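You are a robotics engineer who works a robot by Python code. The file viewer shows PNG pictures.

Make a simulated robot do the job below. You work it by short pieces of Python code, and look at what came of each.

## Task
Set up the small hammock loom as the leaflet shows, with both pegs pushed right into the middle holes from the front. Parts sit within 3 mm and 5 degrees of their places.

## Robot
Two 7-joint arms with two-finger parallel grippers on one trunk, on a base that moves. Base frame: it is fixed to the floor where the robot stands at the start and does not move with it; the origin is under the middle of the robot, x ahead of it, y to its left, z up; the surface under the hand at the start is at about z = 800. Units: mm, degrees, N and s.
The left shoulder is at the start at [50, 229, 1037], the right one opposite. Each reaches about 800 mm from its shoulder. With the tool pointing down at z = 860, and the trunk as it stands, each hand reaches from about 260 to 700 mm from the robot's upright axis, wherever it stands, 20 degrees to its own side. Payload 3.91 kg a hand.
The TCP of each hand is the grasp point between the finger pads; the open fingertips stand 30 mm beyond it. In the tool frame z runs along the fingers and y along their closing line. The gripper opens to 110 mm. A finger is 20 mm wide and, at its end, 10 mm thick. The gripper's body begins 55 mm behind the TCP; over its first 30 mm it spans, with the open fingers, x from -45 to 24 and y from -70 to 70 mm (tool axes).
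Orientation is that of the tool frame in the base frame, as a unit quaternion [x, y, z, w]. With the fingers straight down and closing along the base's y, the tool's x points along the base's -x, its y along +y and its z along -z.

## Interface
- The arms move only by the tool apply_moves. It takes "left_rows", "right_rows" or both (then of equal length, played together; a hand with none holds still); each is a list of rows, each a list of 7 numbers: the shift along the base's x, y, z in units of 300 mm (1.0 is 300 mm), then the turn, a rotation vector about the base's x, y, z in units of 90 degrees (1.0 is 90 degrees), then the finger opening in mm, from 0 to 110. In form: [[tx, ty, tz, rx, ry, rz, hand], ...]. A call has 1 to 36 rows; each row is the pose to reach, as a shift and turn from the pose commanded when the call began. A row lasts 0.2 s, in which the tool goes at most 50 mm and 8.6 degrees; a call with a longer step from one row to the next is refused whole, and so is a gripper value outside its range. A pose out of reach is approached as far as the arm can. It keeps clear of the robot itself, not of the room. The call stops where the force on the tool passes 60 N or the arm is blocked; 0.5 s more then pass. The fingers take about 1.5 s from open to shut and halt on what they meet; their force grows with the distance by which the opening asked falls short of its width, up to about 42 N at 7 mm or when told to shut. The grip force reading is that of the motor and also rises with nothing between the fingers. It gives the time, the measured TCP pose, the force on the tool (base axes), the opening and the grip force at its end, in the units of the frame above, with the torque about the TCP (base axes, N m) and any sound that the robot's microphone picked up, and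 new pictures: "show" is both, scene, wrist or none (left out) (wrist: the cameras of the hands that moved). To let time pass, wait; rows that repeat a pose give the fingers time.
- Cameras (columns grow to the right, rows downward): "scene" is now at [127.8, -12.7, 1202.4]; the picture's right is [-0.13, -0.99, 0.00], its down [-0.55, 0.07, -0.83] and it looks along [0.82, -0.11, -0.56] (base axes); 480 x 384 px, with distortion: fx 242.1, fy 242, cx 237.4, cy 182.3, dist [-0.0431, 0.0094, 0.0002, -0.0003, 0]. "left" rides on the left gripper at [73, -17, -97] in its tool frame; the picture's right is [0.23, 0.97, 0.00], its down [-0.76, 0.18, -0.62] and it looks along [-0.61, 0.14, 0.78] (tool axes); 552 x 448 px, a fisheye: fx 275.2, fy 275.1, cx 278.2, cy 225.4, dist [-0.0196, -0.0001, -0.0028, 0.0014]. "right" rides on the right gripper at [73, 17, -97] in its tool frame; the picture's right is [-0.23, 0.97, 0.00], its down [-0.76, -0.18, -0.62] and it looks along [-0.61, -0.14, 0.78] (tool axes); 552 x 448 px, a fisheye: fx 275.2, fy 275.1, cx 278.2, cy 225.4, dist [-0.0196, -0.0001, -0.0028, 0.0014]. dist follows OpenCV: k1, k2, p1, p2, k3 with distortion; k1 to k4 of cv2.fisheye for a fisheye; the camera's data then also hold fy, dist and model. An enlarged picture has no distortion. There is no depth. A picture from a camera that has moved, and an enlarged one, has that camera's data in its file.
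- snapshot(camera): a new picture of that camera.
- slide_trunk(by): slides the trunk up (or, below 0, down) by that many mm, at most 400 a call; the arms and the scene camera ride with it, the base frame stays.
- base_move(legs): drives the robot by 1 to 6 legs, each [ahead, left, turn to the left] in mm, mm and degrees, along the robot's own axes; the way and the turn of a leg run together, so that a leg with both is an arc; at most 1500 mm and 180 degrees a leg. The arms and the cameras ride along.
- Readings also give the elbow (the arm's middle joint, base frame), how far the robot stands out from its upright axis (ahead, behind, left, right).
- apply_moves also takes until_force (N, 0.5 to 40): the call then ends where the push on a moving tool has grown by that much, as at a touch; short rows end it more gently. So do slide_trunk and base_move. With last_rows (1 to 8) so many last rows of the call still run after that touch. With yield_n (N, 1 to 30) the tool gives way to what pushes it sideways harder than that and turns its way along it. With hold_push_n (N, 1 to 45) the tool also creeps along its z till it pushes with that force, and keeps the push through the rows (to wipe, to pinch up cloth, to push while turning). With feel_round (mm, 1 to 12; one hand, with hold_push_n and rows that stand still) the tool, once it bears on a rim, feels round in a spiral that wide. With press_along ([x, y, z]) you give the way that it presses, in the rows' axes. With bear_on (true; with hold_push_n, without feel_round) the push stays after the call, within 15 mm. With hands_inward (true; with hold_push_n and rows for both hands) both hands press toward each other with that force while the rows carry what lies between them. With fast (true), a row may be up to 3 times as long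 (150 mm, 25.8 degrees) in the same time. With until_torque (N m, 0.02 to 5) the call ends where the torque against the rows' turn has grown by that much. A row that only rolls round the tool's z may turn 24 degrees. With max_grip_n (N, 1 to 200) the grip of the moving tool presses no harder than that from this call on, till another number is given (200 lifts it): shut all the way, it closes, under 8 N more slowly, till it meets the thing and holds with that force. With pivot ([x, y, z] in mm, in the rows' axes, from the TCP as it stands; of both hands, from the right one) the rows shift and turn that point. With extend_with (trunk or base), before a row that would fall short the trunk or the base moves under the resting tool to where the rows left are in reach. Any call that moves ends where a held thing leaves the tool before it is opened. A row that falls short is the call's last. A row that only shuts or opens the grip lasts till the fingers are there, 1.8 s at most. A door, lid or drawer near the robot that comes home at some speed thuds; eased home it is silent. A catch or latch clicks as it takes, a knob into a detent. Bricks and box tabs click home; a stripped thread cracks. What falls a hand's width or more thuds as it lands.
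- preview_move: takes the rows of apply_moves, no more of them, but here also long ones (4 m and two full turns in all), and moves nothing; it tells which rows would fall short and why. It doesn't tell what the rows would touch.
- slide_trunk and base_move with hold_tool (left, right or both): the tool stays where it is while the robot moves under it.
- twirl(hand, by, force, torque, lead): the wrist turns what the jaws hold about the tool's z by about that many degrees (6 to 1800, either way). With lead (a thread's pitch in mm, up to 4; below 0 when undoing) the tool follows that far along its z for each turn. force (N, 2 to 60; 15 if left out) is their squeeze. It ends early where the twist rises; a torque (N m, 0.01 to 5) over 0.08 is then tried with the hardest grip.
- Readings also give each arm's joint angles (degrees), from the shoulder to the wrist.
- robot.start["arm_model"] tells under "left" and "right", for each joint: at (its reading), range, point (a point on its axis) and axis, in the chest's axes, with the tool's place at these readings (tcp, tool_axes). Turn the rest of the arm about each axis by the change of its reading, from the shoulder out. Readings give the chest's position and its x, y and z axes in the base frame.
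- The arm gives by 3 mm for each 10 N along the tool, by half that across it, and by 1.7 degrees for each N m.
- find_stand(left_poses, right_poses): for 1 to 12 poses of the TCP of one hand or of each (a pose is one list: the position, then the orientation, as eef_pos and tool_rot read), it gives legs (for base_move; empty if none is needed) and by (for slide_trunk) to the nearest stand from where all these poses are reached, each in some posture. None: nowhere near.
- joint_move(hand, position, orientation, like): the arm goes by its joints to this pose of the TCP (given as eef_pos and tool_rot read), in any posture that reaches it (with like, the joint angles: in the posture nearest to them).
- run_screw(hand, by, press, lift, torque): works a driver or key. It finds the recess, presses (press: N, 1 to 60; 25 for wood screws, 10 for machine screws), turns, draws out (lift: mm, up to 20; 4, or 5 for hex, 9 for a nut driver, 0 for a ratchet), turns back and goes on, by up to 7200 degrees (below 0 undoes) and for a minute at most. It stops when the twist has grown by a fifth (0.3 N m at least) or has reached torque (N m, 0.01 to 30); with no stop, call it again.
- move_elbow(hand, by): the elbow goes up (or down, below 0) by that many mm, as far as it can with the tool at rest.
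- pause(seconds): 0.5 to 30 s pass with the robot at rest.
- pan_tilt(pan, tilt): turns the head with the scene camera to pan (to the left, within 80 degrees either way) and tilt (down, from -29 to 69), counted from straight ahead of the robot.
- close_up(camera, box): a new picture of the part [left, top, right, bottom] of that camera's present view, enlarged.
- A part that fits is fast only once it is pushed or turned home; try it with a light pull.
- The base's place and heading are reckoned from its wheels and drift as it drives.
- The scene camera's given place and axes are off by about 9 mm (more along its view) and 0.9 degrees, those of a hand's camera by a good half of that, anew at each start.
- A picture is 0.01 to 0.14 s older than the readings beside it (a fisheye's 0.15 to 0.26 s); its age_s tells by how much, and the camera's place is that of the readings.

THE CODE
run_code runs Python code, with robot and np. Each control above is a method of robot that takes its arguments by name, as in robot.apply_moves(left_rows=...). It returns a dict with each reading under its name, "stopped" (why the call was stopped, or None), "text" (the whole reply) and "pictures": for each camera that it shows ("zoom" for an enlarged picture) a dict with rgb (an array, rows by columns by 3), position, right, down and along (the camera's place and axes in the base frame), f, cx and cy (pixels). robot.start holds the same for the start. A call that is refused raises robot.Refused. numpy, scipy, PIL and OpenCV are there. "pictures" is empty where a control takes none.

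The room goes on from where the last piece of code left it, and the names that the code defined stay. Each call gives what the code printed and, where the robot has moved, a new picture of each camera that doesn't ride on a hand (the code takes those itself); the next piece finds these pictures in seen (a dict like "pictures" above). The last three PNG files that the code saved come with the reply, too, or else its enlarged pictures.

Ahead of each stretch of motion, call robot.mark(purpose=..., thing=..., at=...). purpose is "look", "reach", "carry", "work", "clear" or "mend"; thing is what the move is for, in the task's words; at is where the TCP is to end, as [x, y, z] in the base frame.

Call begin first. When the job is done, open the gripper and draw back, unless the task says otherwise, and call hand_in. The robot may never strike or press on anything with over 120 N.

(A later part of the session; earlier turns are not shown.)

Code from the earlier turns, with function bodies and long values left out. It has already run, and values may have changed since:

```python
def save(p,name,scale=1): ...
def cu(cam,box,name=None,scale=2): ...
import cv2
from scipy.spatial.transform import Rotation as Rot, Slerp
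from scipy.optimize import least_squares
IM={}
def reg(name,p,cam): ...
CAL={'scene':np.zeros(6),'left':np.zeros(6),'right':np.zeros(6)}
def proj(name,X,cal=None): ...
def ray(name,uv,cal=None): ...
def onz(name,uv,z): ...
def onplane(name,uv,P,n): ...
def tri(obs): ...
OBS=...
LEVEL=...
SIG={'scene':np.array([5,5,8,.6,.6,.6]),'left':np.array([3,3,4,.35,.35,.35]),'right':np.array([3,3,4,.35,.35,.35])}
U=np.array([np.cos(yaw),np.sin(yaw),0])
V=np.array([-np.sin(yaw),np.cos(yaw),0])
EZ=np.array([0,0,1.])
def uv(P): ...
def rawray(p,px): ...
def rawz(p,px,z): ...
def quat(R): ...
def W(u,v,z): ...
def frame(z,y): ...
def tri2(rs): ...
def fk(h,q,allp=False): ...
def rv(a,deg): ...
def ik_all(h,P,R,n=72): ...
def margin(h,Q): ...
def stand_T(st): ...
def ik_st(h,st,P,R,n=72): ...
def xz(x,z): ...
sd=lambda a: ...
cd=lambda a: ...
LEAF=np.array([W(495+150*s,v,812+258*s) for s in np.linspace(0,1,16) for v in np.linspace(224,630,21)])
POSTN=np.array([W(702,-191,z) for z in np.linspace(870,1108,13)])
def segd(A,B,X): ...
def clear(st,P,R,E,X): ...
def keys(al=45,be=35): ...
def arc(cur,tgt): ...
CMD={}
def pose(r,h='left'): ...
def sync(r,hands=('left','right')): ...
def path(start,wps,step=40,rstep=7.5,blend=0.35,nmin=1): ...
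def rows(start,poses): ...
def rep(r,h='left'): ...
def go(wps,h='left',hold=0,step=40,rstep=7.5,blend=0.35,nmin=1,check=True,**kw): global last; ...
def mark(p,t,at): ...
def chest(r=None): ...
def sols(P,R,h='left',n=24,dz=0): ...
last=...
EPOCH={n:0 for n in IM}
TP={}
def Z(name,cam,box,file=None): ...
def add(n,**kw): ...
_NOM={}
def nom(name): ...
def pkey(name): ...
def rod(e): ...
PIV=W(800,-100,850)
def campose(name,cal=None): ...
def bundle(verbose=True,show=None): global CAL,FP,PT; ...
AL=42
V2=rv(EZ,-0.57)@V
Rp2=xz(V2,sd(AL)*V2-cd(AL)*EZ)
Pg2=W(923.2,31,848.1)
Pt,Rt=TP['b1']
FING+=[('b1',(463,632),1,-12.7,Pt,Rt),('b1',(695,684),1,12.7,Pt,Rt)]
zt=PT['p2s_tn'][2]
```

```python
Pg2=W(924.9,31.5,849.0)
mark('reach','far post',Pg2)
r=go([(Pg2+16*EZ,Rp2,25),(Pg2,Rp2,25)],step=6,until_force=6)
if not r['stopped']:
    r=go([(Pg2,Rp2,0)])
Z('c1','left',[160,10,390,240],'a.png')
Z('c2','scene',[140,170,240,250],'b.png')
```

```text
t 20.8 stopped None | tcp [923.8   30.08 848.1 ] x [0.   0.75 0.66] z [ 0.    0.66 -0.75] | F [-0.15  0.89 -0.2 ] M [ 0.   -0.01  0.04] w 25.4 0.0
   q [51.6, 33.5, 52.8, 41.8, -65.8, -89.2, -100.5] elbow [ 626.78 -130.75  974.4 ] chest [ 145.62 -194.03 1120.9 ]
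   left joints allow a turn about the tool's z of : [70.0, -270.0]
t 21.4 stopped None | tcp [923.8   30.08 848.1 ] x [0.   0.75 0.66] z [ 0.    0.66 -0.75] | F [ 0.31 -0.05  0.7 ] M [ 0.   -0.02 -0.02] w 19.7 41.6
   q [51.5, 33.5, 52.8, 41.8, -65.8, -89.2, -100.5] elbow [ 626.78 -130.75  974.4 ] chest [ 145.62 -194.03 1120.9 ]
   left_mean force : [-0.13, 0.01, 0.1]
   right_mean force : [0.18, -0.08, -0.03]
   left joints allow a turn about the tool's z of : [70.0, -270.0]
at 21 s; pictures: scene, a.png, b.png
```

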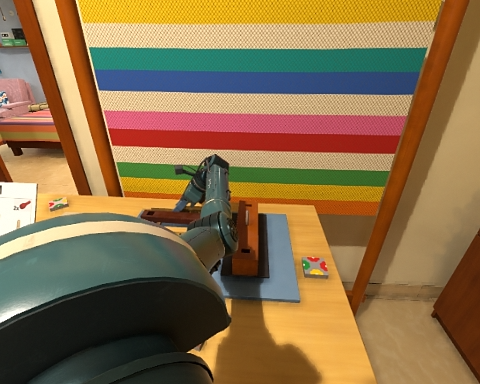

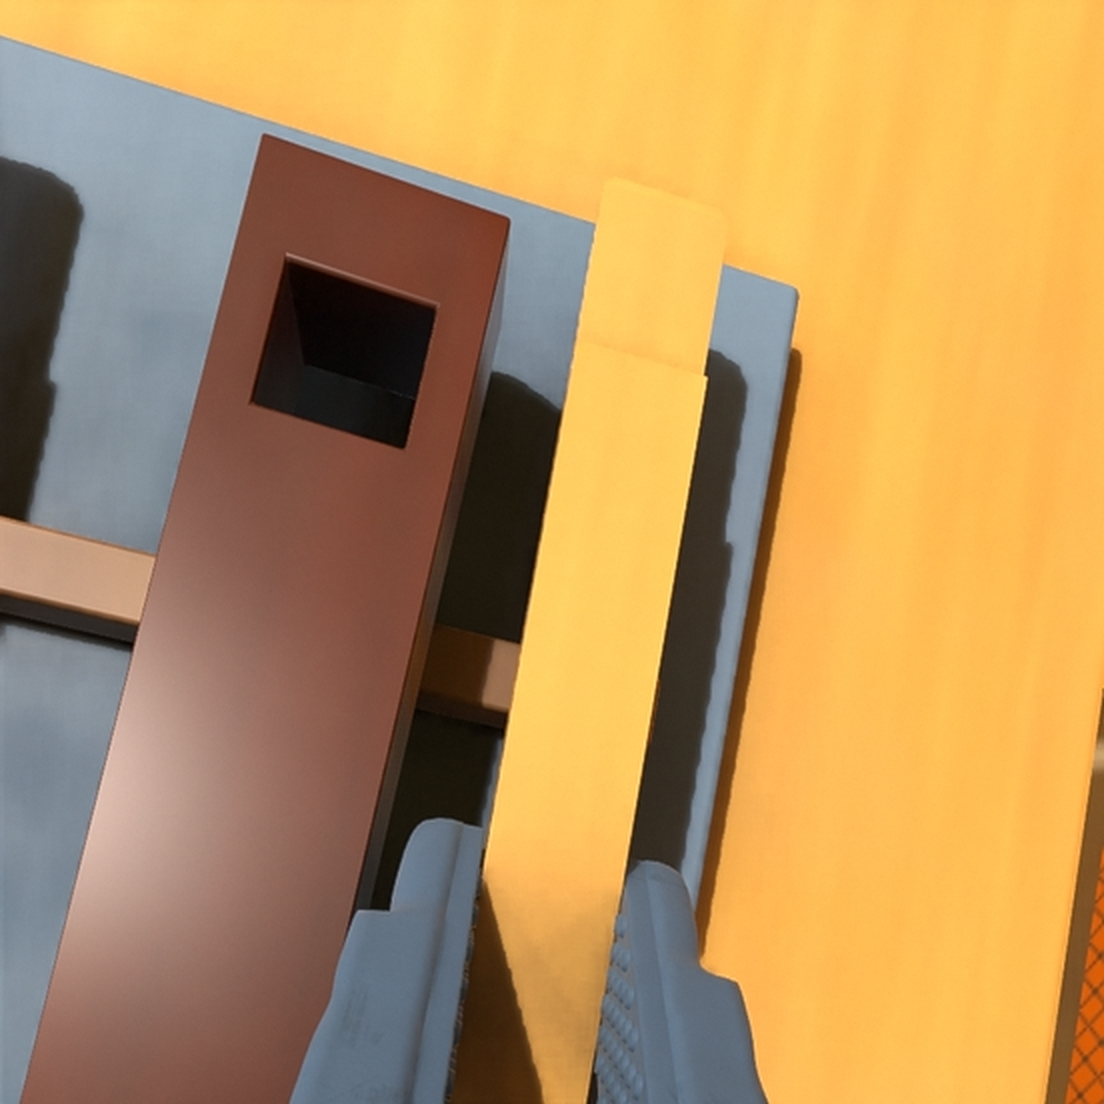

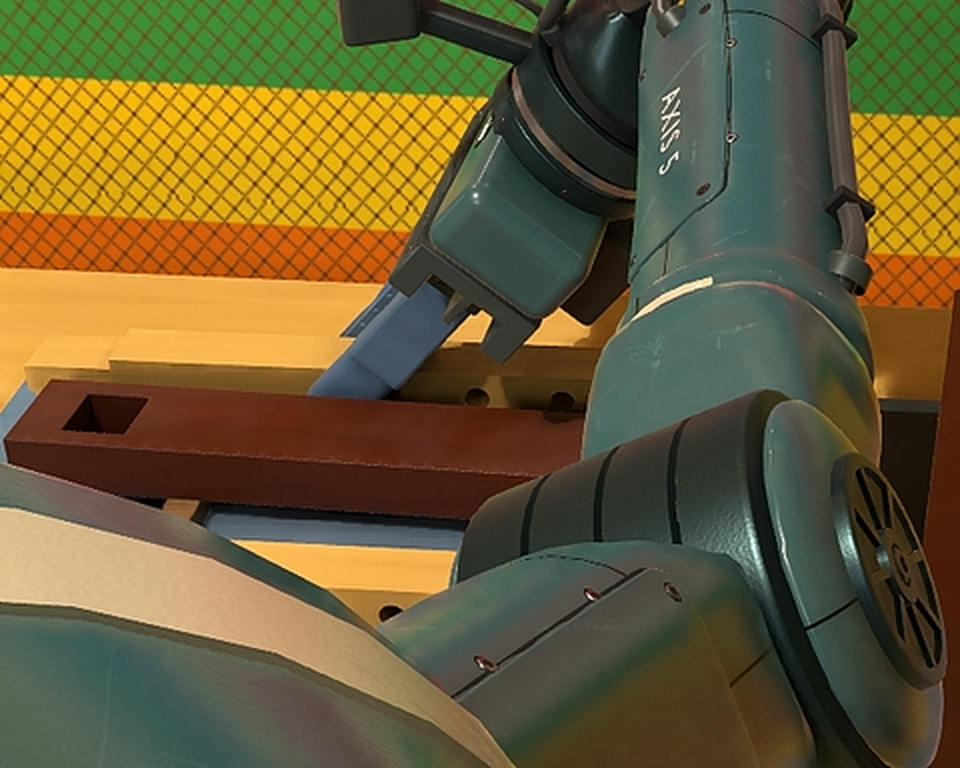

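```python
Pt,Rt=pose(last)
a,b=onz('c1',(577,338),835.5),onz('c1',(707,377),835.5); print(uv(a),uv(b),(a-Pt)@Rt,(b-Pt)@Rt)
print([(onz('c1',p,835.5)-Pt)@Rt for p in [(489,830),(630,840)]])
sh_t=((a+b)/2-10*EZ-Pt)@Rt; n_t=EZ@Rt; print(sh_t,n_t,np.degrees(np.arctan2(n_t[0],-n_t[2])))
def simarm(ps,h='left',every=3,q0=None,dz=0):
    q=np.array(q0 if q0 is not None else last[h+'_joint angles']); 
    for i,(P,R,g) in enumerate(ps):
        Q,E=sols(P,R,h,180,dz)
        if not len(Q): print(i,'no sol'); continue
        j=np.argmin(((Q-q)**2).sum(1)); jump=np.abs(Q[j]-q).max(); q=Q[j]
        if i%every==0 or i==len(ps)-1 or jump>30:
            Wp=P-190*R[:,2]; print(i,q.round().astype(int),'E',uv(E[j]).round(),'W',uv(Wp).round(),'T',uv(P).round(),'leaf',round(segd(E[j],Wp,LEAF)),'pn',round(segd(E[j],Wp,POSTN)),'jump',round(jump))
    return q
BY=-0.45; BU=rv(EZ,BY)@U; BV=rv(EZ,BY)@V; ZT=868.0
MN=(PT['m1nl']+PT['m1nr']+PT['m1fl']+PT['m1fr'])/4; MF=MN+200*BU; print(uv(MN),uv(MF))
def postpose(M,al,sh,h):
    R=xz(-EZ,cd(al)*BU-sd(al)*EZ); return M+h*EZ-R@sh,R
al2=np.degrees(np.arctan2(n_t[0],-n_t[2])); a_t=np.array([cd(al2),0,sd(al2)])
Ph,Rh=postpose(MF,al2,sh_t,31+20)
def mid(R1,R2,t): return Slerp([0,1],Rot.from_matrix([R1,R2]))(t).as_matrix()
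wps=[(Pg2+55*EZ,Rp2,0),(W(900,-80,1000),mid(Rp2,Rh,0.55),0),(Ph,Rh,0)]
ps=path(CMD['left'],wps,30,7)
print([uv(P+R@(sh_t+31*a_t)).round().tolist() for P,R,g in ps])
simarm(ps); print(robot.preview_move(left_rows=rows(CMD['left'],ps))['text'])
```

```text
[915.   131.07 835.5 ] [935.32 130.79 835.5 ] [67.16 -9.04 76.43] [66.99 11.28 76.27]
[array([10.66, -9.54, 26.3 ]), array([12.74, 10.95, 28.14])]
[60.44  1.13 83.83] [ 0.66 -0.   -0.75] 41.57770538573498
[ 701.96 -192.6   868.24] [ 901.95 -194.17  868.24]
[[927.0, 163.0, 842.0], [927.0, 163.0, 870.0], [922.0, 156.0, 883.0], [913.0, 143.0, 884.0], [905.0, 128.0, 884.0], [897.0, 112.0, 884.0], [891.0, 95.0, 884.0], [885.0, 78.0, 884.0], [881.0, 59.0, 885.0], [878.0, 40.0, 886.0], [875.0, 20.0, 886.0], [874.0, -1.0, 886.0], [874.0, -22.0, 886.0], [875.0, -45.0, 885.0], [877.0, -68.0, 883.0], [880.0, -92.0, 882.0], [884.0, -115.0, 881.0], [888.0, -139.0, 882.0], [893.0, -161.0, 884.0], [899.0, -183.0, 886.0], [902.0, -194.0, 888.0]]
0 [  52   34   52   44  -65  -91 -103] E [ 627. -131.  976.] W [ 924.  -96. 1004.] T [925.  31. 863.] leaf 356 pn 68 jump 2
3 [  57   32   51   53  -65  -97 -103] E [ 632. -149.  993.] W [ 917.  -98. 1072.] T [921.  14. 919.] leaf 369 pn 53 jump 3
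6 [ 63  27  56  63 -65 -99 -94] E [ 629. -183. 1009.] W [ 896. -100. 1119.] T [913. -20. 948.] leaf 384 pn 30 jump 3
9 [  67   21   58   74  -61 -101  -83] E [ 621. -215. 1021.] W [ 866. -103. 1156.] T [906. -54. 977.] leaf 392 pn 13 jump 4
12 [  69   15   59   84  -57 -100  -71] E [ 605. -247. 1026.] W [ 831. -115. 1174.] T [898. -90. 998.] leaf 398 pn 1 jump 4
15 [ 69   6  61  95 -52 -94 -57] E [ 576. -285. 1023.] W [ 792. -138. 1171.] T [ 891. -131. 1009.] leaf 404 pn 8 jump 5
18 [ 68  -5  62 103 -48 -84 -41] E [ 533. -321. 1016.] W [ 754. -173. 1156.] T [ 883. -174. 1016.] leaf 420 pn 22 jump 5
20 [ 68 -10  62 107 -46 -77 -33] E [ 509. -337. 1013.] W [ 737. -194. 1146.] T [ 879. -195. 1020.] leaf 435 pn 30 jump 3
every row is in reach
at 21 s; pictures: scene
```

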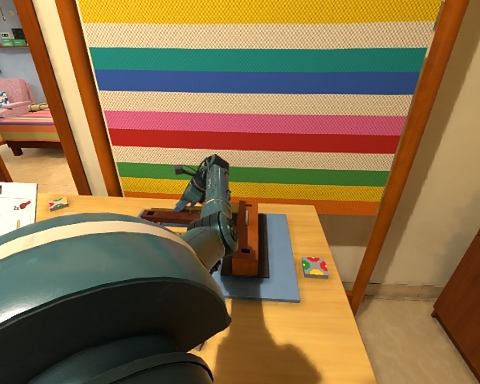

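```python
mark('carry','far post',postpose(MF,al2,sh_t,0)[0])
wps=[(Pg2+55*EZ,Rp2,0),(W(900,-85,1020),mid(Rp2,Rh,0.55),0),(Ph,Rh,0)]
r=go(wps,step=30,rstep=7,hold=1)
L3=robot.snapshot(camera='left')['pictures']['left']; save(L3,'l.png',2)
Z('d1','left',[235,0,355,120],'a.png')
Z('d2','scene',[205,165,285,229],'b.png')
```

```text
t 26.0 stopped None | tcp [ 877.94 -195.68 1019.9 ] x [-0.66  0.   -0.75] z [ 0.75 -0.01 -0.66] | F [ 0.25  0.35 -0.5 ] M [-0.    0.02  0.02] w 19.7 41.8
   q [68.9, -11.1, 64.1, 106.8, -46.9, -75.1, -33.8] elbow [ 502.81 -339.98 1018.6 ] chest [ 145.69 -193.2  1122.3 ]
   left joints allow a turn about the tool's z of : [240.0, -360.0]
at 26 s; pictures: scene, l.png, a.png, b.png
```

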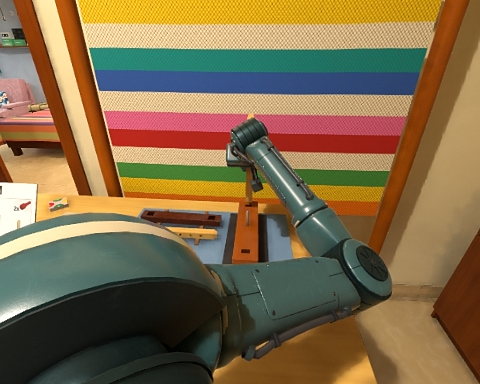

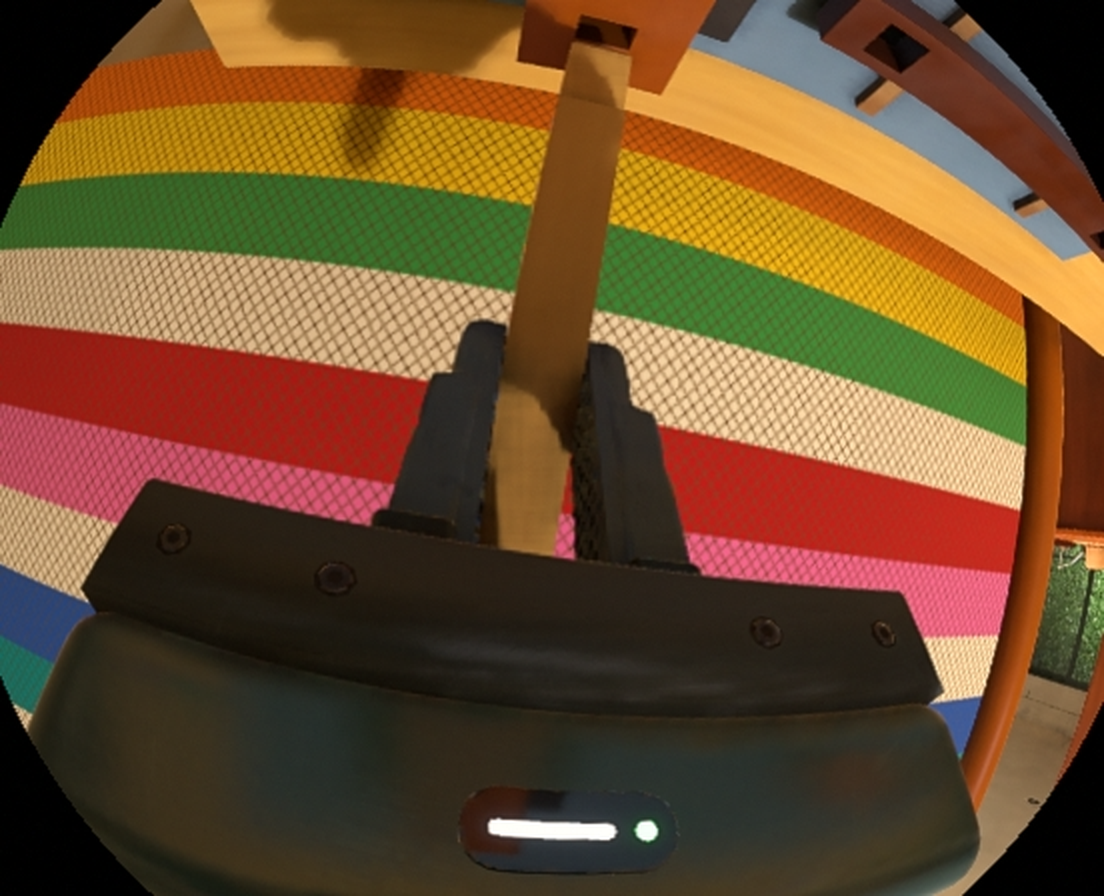

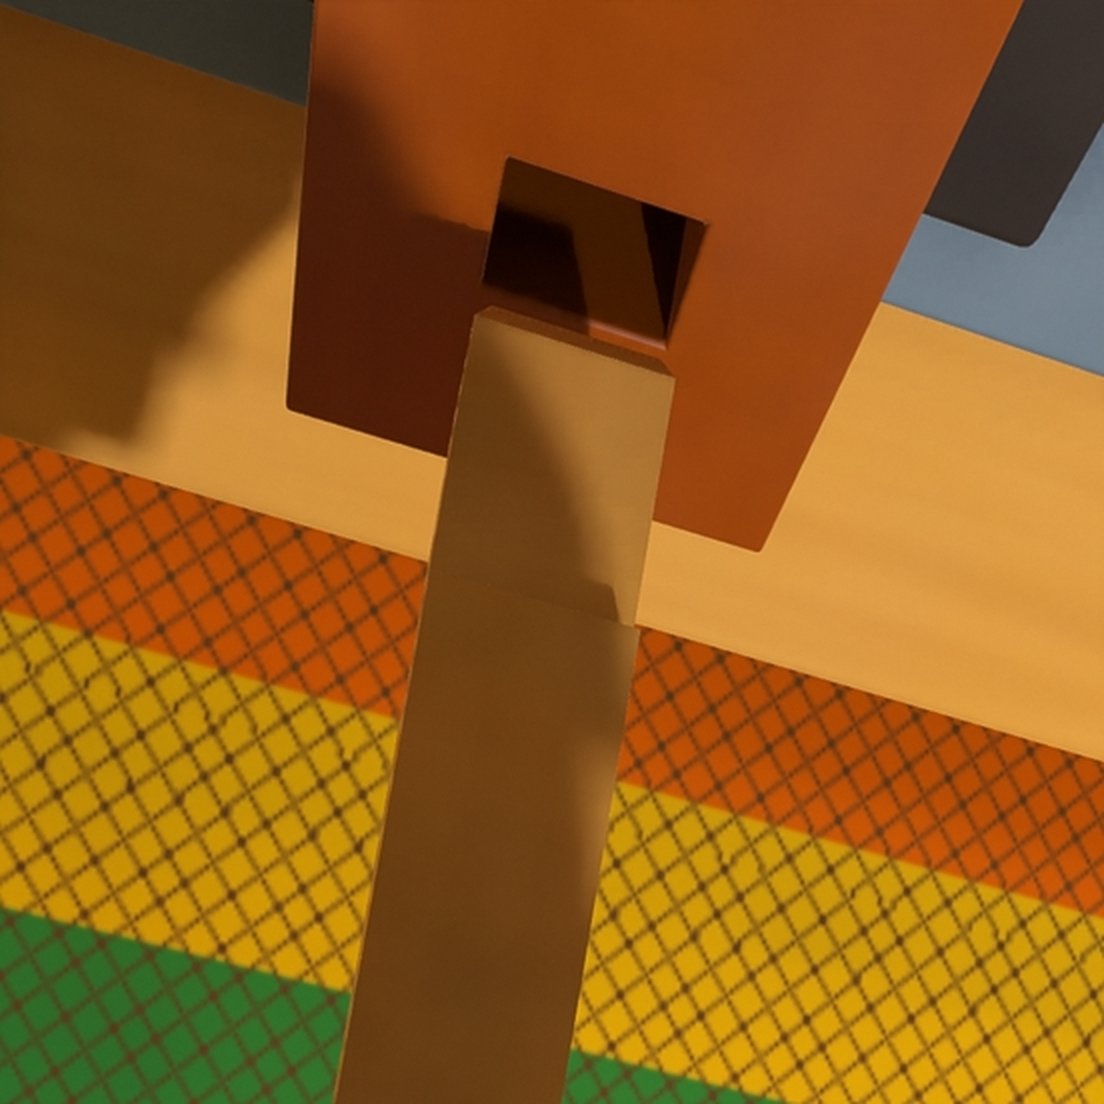

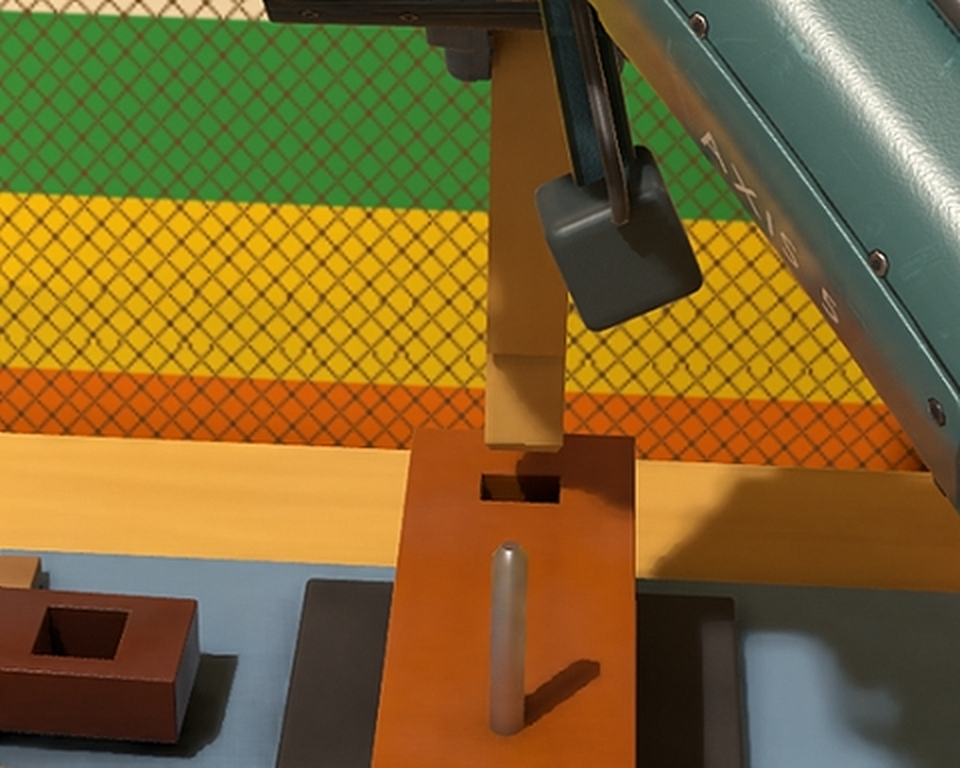

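```python
add('m2nr',d1=(509,156),d2=(560,503),A3=(448,106)); add('m2nl',d1=(708,224),d2=(480,500),A3=(383,105))
add('m2fl',d1=(668,346),d2=(482,474),A3=(377,89)); add('m2fr',d1=(481,283),d2=(561,477),A3=(441,90))
add('TFL',d1=(761,552),d2=(413,428),A3=(305,64)); add('TFR',d1=(286,408),d2=(635,437),A3=(490,67))
add('pintop',d2=(509,546)); add('bh2_fl',d2=(49,605)); add('bh2_nl',d2=(29,654))
add('bh_nl',c1=(286,253)); add('bh_fl',c1=(440,304)); add('bh_fr',c1=(405,449)); add('bh_nr',c1=(249,403)); add('bar_nl',c1=(263,133)); add('bar_fl',c1=(510,217))
LEVEL[0]+=['m2nr','m2nl','m2fl','m2fr','TFL','TFR']
bundle(show=LEVEL[0]+['pintop','p2s_tn','p1s_tn'])
Pt,Rt=pose(last)
MF=sum(PT[k] for k in ['m2nr','m2nl','m2fl','m2fr'])/4; MN=sum(PT[k] for k in ['m1nr','m1nl','m1fl','m1fr'])/4
print('MF',uv(MF),'MN',uv(MN))
print('pred shoulder',uv(Pt+Rt@sh_t),'tip',uv(Pt+Rt@(sh_t+31*a_t)))
print('pred px',proj('d1',Pt+Rt@(sh_t+10*n_t+[0,10.15,0])),proj('d1',Pt+Rt@(sh_t+6*n_t+29*a_t+[0,10.15,0])),proj('d1',Pt+Rt@(sh_t+6*n_t+29*a_t-[0,10.15,0])))
for im,p in [('d1',(474,316)),('d1',(675,379)),('d2',(485,441)),('d2',(563,445))]: print(uv(onplane(im,p,Pt+Rt@(sh_t+6*n_t),Rt@n_t)))
print(uv(tri({'d1':(474,316),'d2':(563,445)})),uv(tri({'d1':(675,379),'d2':(485,441)})))
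```

```text
scene [-7.93  8.63  2.72  0.18  0.11 -0.07]
left [3.57 2.03 2.67 0.05 0.22 0.4 ]
right [ 4.17 -1.25  0.2   0.34 -0.52 -0.01]
ep0 [ 0.6  -3.96 -0.39 -0.03  0.01 -0.42]
scene[ 127.8  -12.7 1202.4] [ 0.14  0.04 -0.03  0.01 -0.02 -0.07]
scene[ 123.5   37.8 1209. ] [-0.12  0.01 -0.07  0.02  0.04 -0.  ]
right[ 323.1 -299.7 1254. ] [ 0.09 -0.05  0.01 -0.06  0.02  0.  ]
left[ 448.8   55.7 1181.7] [-0.07 -0.05  0.02 -0.02 -0.01  0.03]
left[ 848.2 -150.7 1060.2] [ 0.3  -0.25  1.25  0.06 -0.02 -0.08]
scene[ 227.5 -250.  1296.8] [ 0.01 -0.1   0.08 -0.07 -0.02  0.07]
left[ 897.5 -129.   990.4] [-0.32 -0.01 -0.26 -0.05  0.03  0.07]
left[ 897.9 -130.5  969.7] [ 0.74  0.29 -0.17  0.   -0.05 -0.03]
left[ 712.2 -334.3 1030.6] [-0.31  0.16 -0.57  0.03  0.28  0.03]
scene[ 227.6 -250.  1297.9] [-0.06  0.04 -0.02 -0.01 -0.04 -0.01]
[ 9.54  0.45 30.16] 61.010173628029115
TNL [ 675.5  -162.91  868.74] [0.29 0.59 0.7 ]
TNR [ 675.27 -222.6   868.77] [0.83 1.39 1.25]
m1nl [ 697.14 -182.47  868.75] [0.44 0.45 0.92]
m1nr [ 696.96 -203.54  868.79] [0.8  0.35 0.3 ]
m1fl [ 709.74 -182.86  868.86] [0.38 0.81 1.14]
m1fr [ 709.51 -203.72  868.9 ] [0.51 1.1  2.12]
m2nr [ 897.23 -205.21  868.79] [0.21 0.83 1.42]
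m2nl [ 897.52 -184.38  868.78] [0.06 0.39 0.67]
m2fl [ 910.49 -184.43  868.8 ] [0.57 1.26 1.19]
m2fr [ 910.05 -205.55  868.79] [0.34 0.4  0.93]
TFL [ 931.8  -165.15  868.76] [0.32 0.86 0.86]
TFR [ 931.24 -225.49  868.78] [0.3  1.06 1.78]
pintop [ 802.61 -193.61  919.23] [1.12 4.32 1.65]
p2s_tn [914.51 130.56 836.87] [1.67 0.76 1.1  1.45]
p1s_tn [801.07 128.44 836.65] [1.63 0.32 0.39]
MF [ 903.82 -194.89  868.79] MN [ 703.34 -193.15  868.82]
pred shoulder [ 900.9  -195.21  919.13] tip [ 901.   -195.34  888.13]
pred px [645.61 639.88] [676.74 394.88] [476.59 332.19]
[ 894.9  -205.93  888.62]
[ 895.1  -185.55  888.51]
[ 895.1  -185.53  888.55]
[ 894.91 -205.59  888.33]
[ 895.66 -205.76  887.84] [ 895.04 -185.55  888.58]
at 26 s; pictures: none, as the robot has not moved
```

```python
ZT=868.8
Pc=CMD['left'][0]+W(3.0,0.8,0)
r=go([(Pc-12*EZ,Rh,0),(Pc-32*EZ,Rh,0)],step=5,until_force=7,hold=2)
Z('e1','left',[235,0,355,120],'a.png')
Z('e2','scene',[205,165,285,229],'b.png')
```

```text
t 28.2 stopped None | tcp [ 881.75 -196.67  988.2 ] x [-0.66  0.   -0.75] z [ 0.75 -0.01 -0.66] | F [ 0.67 -0.39 -0.3 ] M [-0.03 -0.    0.02] w 19.7 41.9
   q [65.4, -11.5, 66.4, 106.0, -43.3, -71.9, -33.5] elbow [ 498.53 -335.62 1003.5 ] chest [ 145.7 -193.3 1122.3]
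   left_mean force : [0.1, -0.07, -0.48]
   right_mean force : [0.12, -0.03, 0.01]
   left joints allow a turn about the tool's z of : [240.0, -350.0]
at 28 s; pictures: scene, a.png, b.png
```

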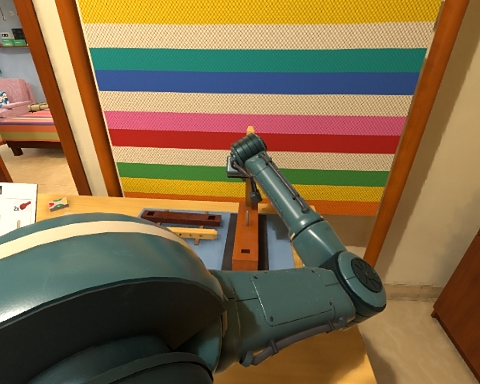

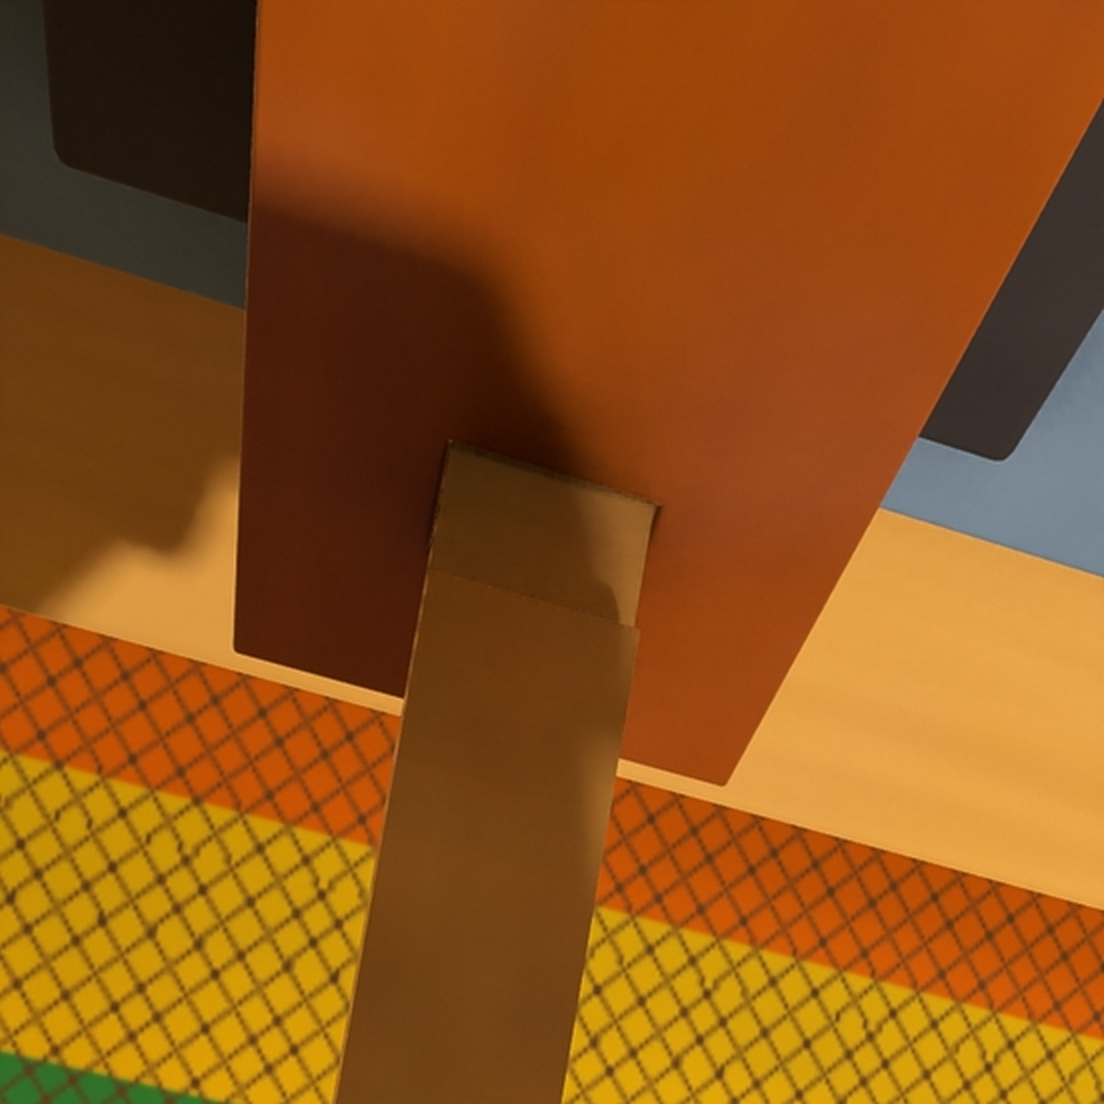

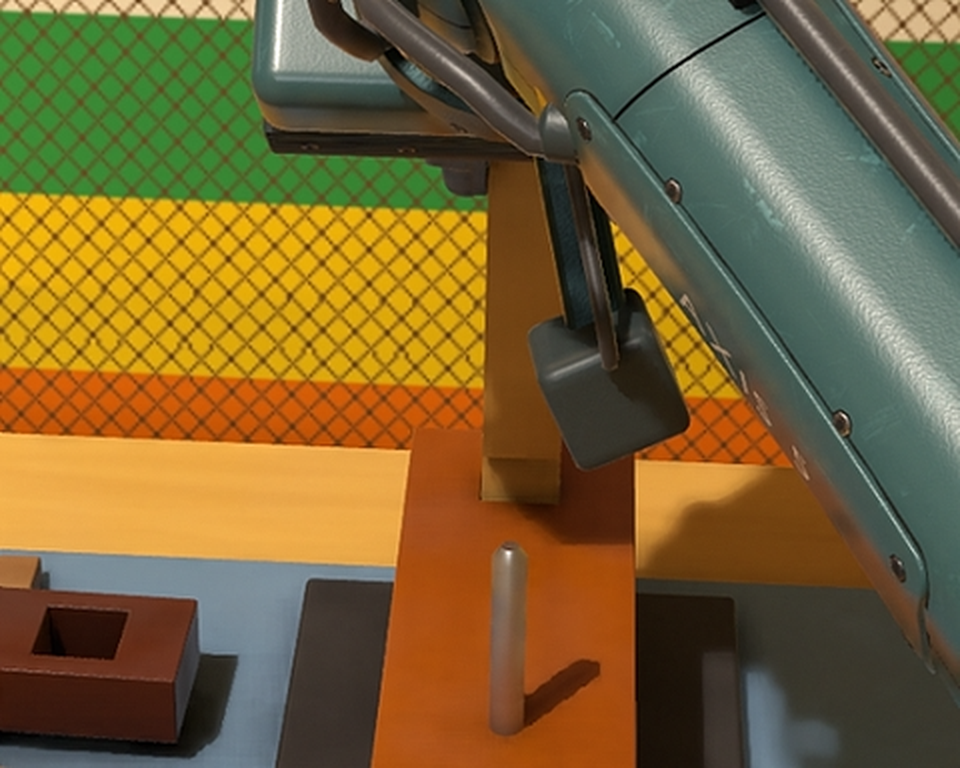

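```python
mark('work','far post',Pc-52*EZ)
r=go([(Pc-56*EZ,Rh,0)],step=3,until_force=12,hold=2)
Z('f1','left',[235,0,355,120],'a.png')
Z('f2','scene',[205,165,285,229],'b.png')
print(r['text'][-400:])
```

```text
t 30.6 stopped None | tcp [ 880.7  -195.22  970.7 ] x [-0.65  0.   -0.76] z [ 0.76 -0.01 -0.65] | F [-1.05 -0.38  9.7 ] M [-0.06 -0.06 -0.03] w 19.7 41.7
   q [63.1, -12.2, 67.5, 106.2, -40.7, -69.7, -33.5] elbow [ 493.17 -330.84  991.6 ] chest [ 144.26 -192.53 1123.3 ]
   left_mean force : [-0.71, -0.17, 10.74]
   right_mean force : [-0.01, 0.04, 0.12]
   left joints allow a turn about the tool's z of : [240.0, -340.0]
0, -154.2]
right_elbow: [-200.1, -540.4, 1344.1]
left joints allow a turn about the tool's z of: [240.0, -340.0]
trunk travel left (down, up): [-342.0, 161.0]
robot x, y, heading: [108.1, -217.0, -60.5]
stands out: [498.0, 295.0, 606.0, 505.0]
chest position: [110.5, -213.7, 1123.3]
chest axes: [[0.491, -0.8712, 0.0008], [0.8712, 0.491, 0.0011], [-0.0014, 0.0002, 1.0]]
head pan, tilt: [54.9, 28.0]
at 31 s; pictures: scene, a.png, b.png
```

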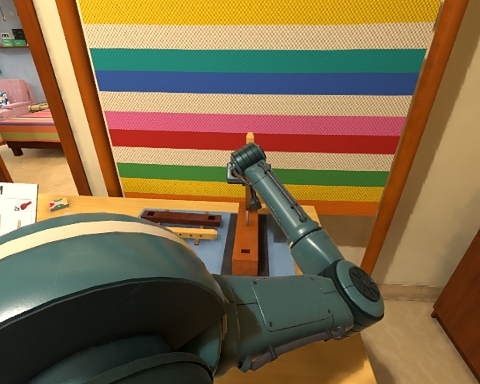

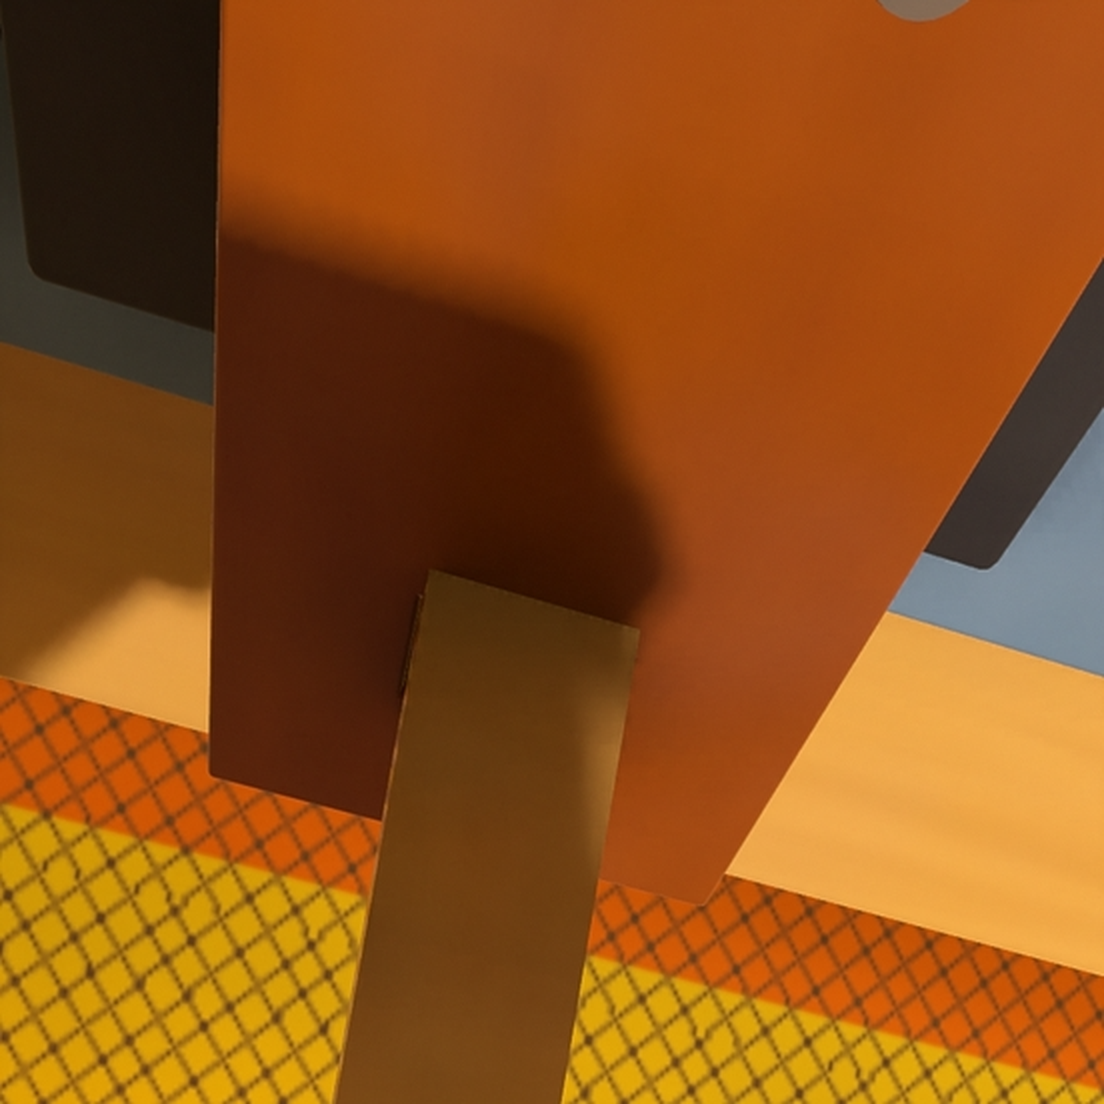

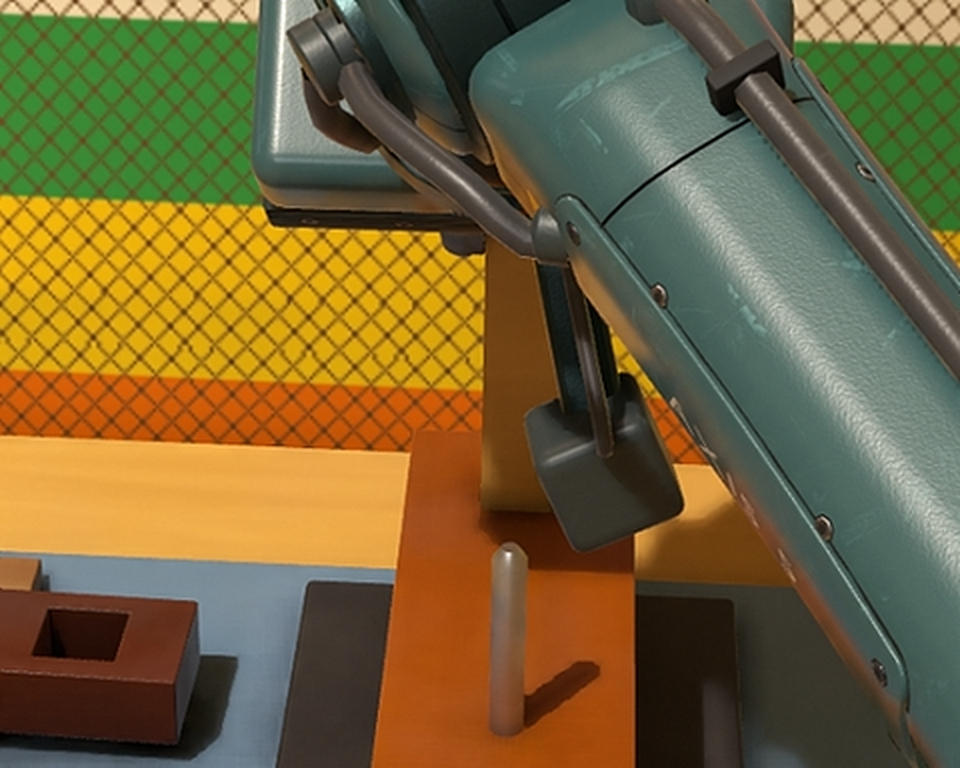

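```python
r=go([(Pc-63*EZ,Rh,0)],step=2.5,hold=2)
Z('g1','left',[255,20,347,112],'a.png')
r=go([(Pc-47.5*EZ,Rh,0)],step=4,hold=3)
Z('g2','left',[255,20,347,112],'b.png')
```

```text
t 31.9 stopped None | tcp [ 880.25 -194.99  970.4 ] x [-0.64  0.   -0.77] z [ 0.77 -0.01 -0.64] | F [-0.46 -0.28 19.8 ] M [-0.02 -0.08 -0.04] w 19.7 41.9
   q [62.6, -12.3, 67.6, 106.4, -40.0, -69.1, -33.5] elbow [ 491.38 -333.47  985.6 ] chest [ 142.55 -192.61 1122.6 ]
   left_mean force : [-1.67, -0.73, 20.87]
   right_mean force : [-0.21, -0.2, -0.13]
   left joints allow a turn about the tool's z of : [240.0, -340.0]
t 33.6 stopped None | tcp [ 882.54 -195.93  973.2 ] x [-0.66  0.01 -0.75] z [ 0.75 -0.01 -0.66] | F [ 1.1   0.69 -0.8 ] M [ 0.   -0.09  0.  ] w 19.7 41.8
   q [63.4, -11.8, 67.1, 105.8, -41.5, -70.5, -33.3] elbow [ 494.07 -335.05  990.6 ] chest [ 145.03 -193.52 1122.4 ]
   left_mean force : [1.05, 0.17, -1.03]
   right_mean force : [-0.22, 0.02, 0.28]
   left joints allow a turn about the tool's z of : [240.0, -350.0]
at 34 s; pictures: scene, a.png, b.png
```

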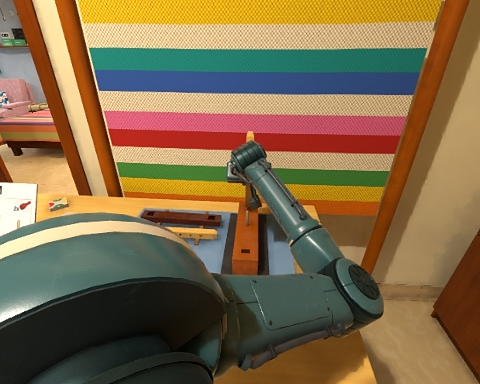

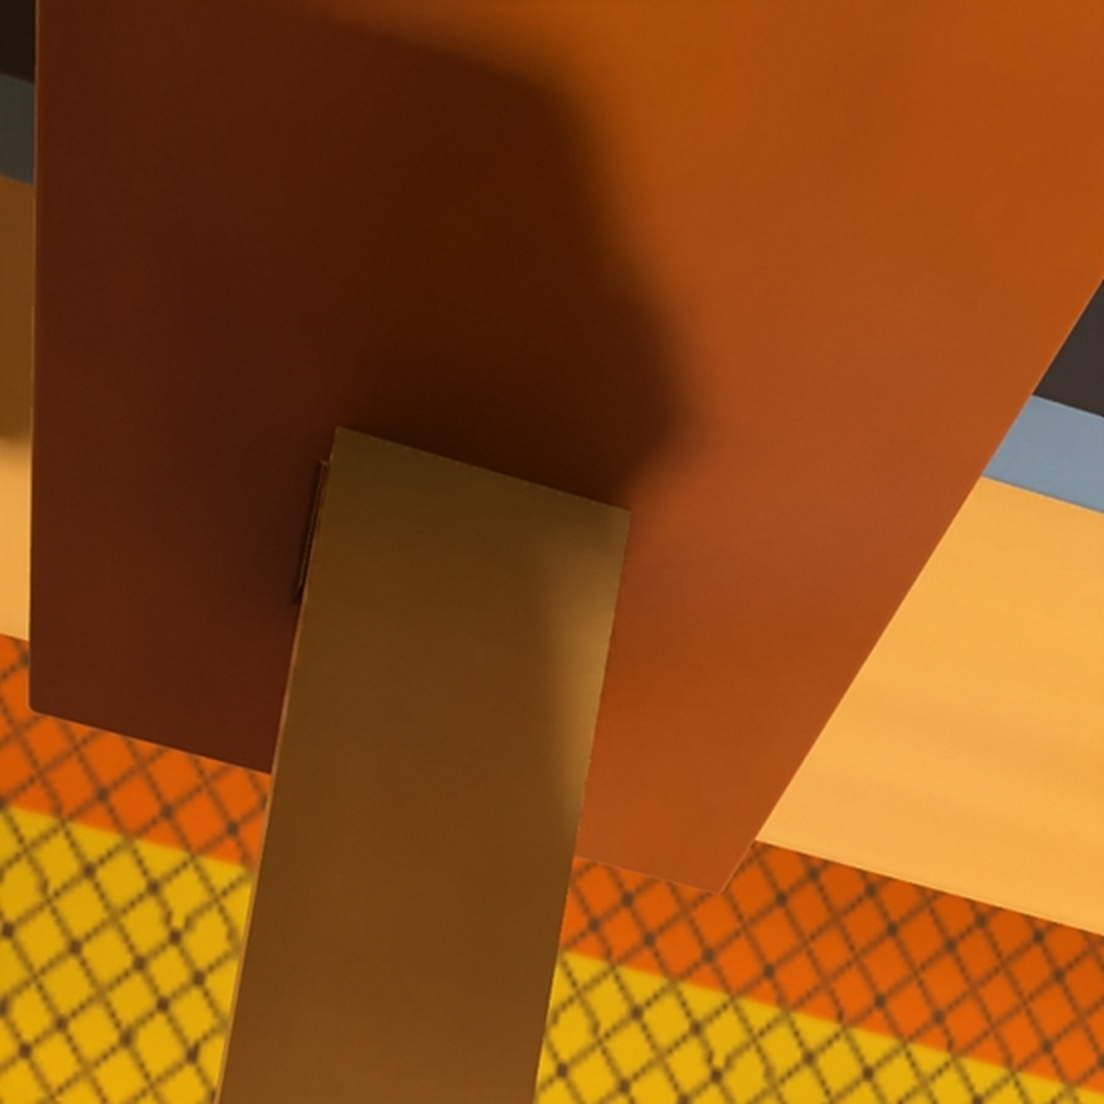

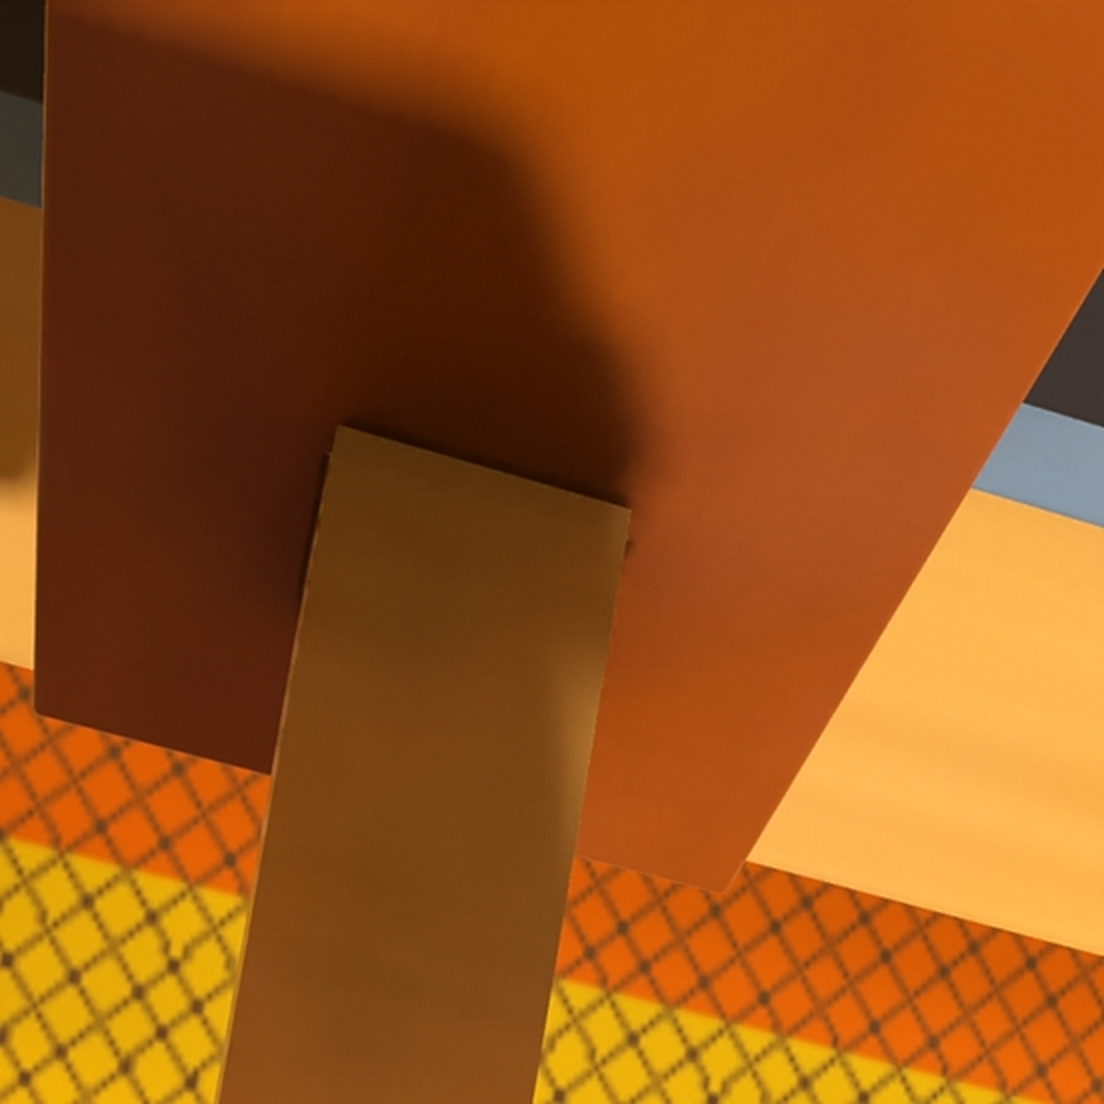

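```python
def box(lo,hi,s=8):
    g=[np.linspace(a,b,max(2,int((b-a)/s)+1)) for a,b in zip(lo,hi)]; X=np.array(np.meshgrid(*g)).reshape(3,-1).T
    return X[np.any((X==np.array(lo))|(X==np.array(hi)),1)]
BODY=np.r_[box((-45,-70,-125),(26,70,-55)),box((62,-40,-132),(105,2,-88)),box((24,-25,-150),(85,5,-115)),box((-42,-42,-230),(42,42,-125))]
def fingers(w): return np.r_[box((-12,w/2,-55),(12,w/2+15,3),5),box((-10,w/2,3),(10,w/2+10,30),5),box((-12,-w/2-15,-55),(12,-w/2,3),5),box((-10,-w/2-10,3),(10,-w/2,30),5)]
BM=np.array([U,V,EZ]).T
def bdist(X,lo,hi): Y=X@BM; return np.linalg.norm(np.maximum(0,np.maximum(np.array(lo)-Y,Y-np.array(hi))),axis=1).min()
OB={'postF':((893,-206,868),(915,-184,1108)),'pin':((797,-199,868),(808,-189,921)),'base':((675,-226,810),(932,-162,869)),'cone':((696,-2,810),(732,34,890)),'pegs':((678,60,810),(700,142,873)),'bar':((857,-112,810),(903,148,837))}
def clr(ps,extra=None):
    out={}
    for k,(lo,hi) in OB.items():
        d=[(bdist(P+BODY@R.T,lo,hi),bdist(P+fingers(g)@R.T,lo,hi))+((bdist(P+extra@R.T,lo,hi),) if extra is not None else ()) for P,R,g in ps]
        d=np.array(d); out[k]=[(round(d[:,j].min()),int(d[:,j].argmin())) for j in range(d.shape[1])]
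    print(out)
Rp1=xz(rv(EZ,-0.45)@V,sd(AL)*(rv(EZ,-0.45)@V)-cd(AL)*EZ); Pg1=W(810.8,34,843.5)
Ps=Pc-51*EZ
wps=[(Ps+W(-50,0,20),Rh,45),(W(815,-100,985),mid(Rh,Rp1,0.45),45),(Pg1+W(0,-10,60),Rp1,42),(Pg1+W(0,0,25),Rp1,40)]
ps=path([Ps,Rh,45],wps,35,7.5); print(len(ps)); clr(ps); q=simarm(ps)
print('carry')
Ph1,Rh1=postpose(MN,al2,sh_t+np.array([4,0,-4]),51)
ps=path([Pg1+158*EZ,Rp1,0],[(W(750,-80,1020),mid(Rp1,Rh1,.55),0),(Ph1,Rh1,0),(Ph1-52*EZ,Rh1,0)],35,7.5); clr(ps); q=simarm(ps,q0=q,dz=158)
```

```text
20
{'postF': [(38, 0), (11, 0)], 'pin': [(72, 0), (37, 4)], 'base': [(86, 0), (79, 6)], 'cone': [(17, 19), (43, 18)], 'pegs': [(80, 19), (77, 19)], 'bar': [(42, 19), (16, 19)]}
0 [ 63 -14  66 110 -42 -73 -34] E [ 485. -337.  990.] W [ 724. -193. 1102.] T [ 866. -194.  975.] leaf 426 pn 15 jump 4
3 [ 65 -12  64 115 -48 -86 -49] E [ 494. -337.  999.] W [ 705. -169. 1133.] T [ 828. -170.  988.] leaf 403 pn 22 jump 7
6 [ 64  -3  61 110 -55 -99 -67] E [ 536. -307.  996.] W [ 732. -143. 1154.] T [ 821. -131.  986.] leaf 386 pn 21 jump 6
9 [  60    6   57  104  -60 -108  -83] E [ 563. -268.  978.] W [ 760. -126. 1155.] T [815. -92. 977.] leaf 378 pn 19 jump 5
12 [  52   12   55   97  -62 -111  -98] E [ 572. -227.  949.] W [ 786. -116. 1129.] T [813. -51. 953.] leaf 373 pn 28 jump 5
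15 [  44   17   53   92  -63 -110 -112] E [ 567. -187.  919.] W [ 804. -110. 1087.] T [812. -10. 926.] leaf 367 pn 45 jump 5
18 [  34   18   53   88  -62 -105 -121] E [ 548. -151.  888.] W [ 810.  -98. 1026.] T [811.  29. 885.] leaf 358 pn 70 jump 3
19 [  33   17   55   87  -61 -102 -119] E [ 543. -151.  883.] W [ 810.  -93. 1010.] T [811.  34. 868.] leaf 356 pn 73 jump 2
carry
{'postF': [(70, 0), (156, 11)], 'pin': [(146, 6), (89, 18)], 'base': [(126, 18), (73, 18)], 'cone': [(131, 0), (100, 3)], 'pegs': [(179, 0), (142, 0)], 'bar': [(180, 0), (142, 0)]}
0 [  32   15   57   87  -60 -101 -114] E [ 534. -155. 1035.] W [ 806.  -94. 1148.] T [ 807.   28. 1003.] leaf 348 pn 72 jump 5
3 [  37    9   61   97  -57 -103 -104] E [ 523. -196. 1043.] W [ 774.  -98. 1176.] T [ 787.  -10. 1009.] leaf 360 pn 62 jump 4
6 [  41    1   66  109  -52 -102  -92] E [ 503. -239. 1053.] W [ 731. -102. 1193.] T [ 767.  -48. 1015.] leaf 359 pn 75 jump 4
9 [ 45 -10  70 121 -45 -97 -79] E [ 467. -284. 1067.] W [ 679. -114. 1195.] T [ 745.  -88. 1019.] leaf 362 pn 99 jump 4
12 [ 41 -22  69 131 -34 -89 -60] E [ 400. -306. 1063.] W [ 620. -139. 1182.] T [ 720. -133. 1020.] leaf 381 pn 122 jump 10
15 [  9 -22  41 138 -23 -82 -12] E [ 310. -200.  994.] W [ 562. -178. 1157.] T [ 695. -179. 1021.] leaf 419 pn 149 jump 14
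18 [ -4 -23  33 132 -23 -66   6] E [ 265. -153.  990.] W [ 544. -193. 1095.] T [ 686. -194.  969.] leaf 429 pn 158 jump 3
at 34 s; pictures: none, as the robot has not moved
```

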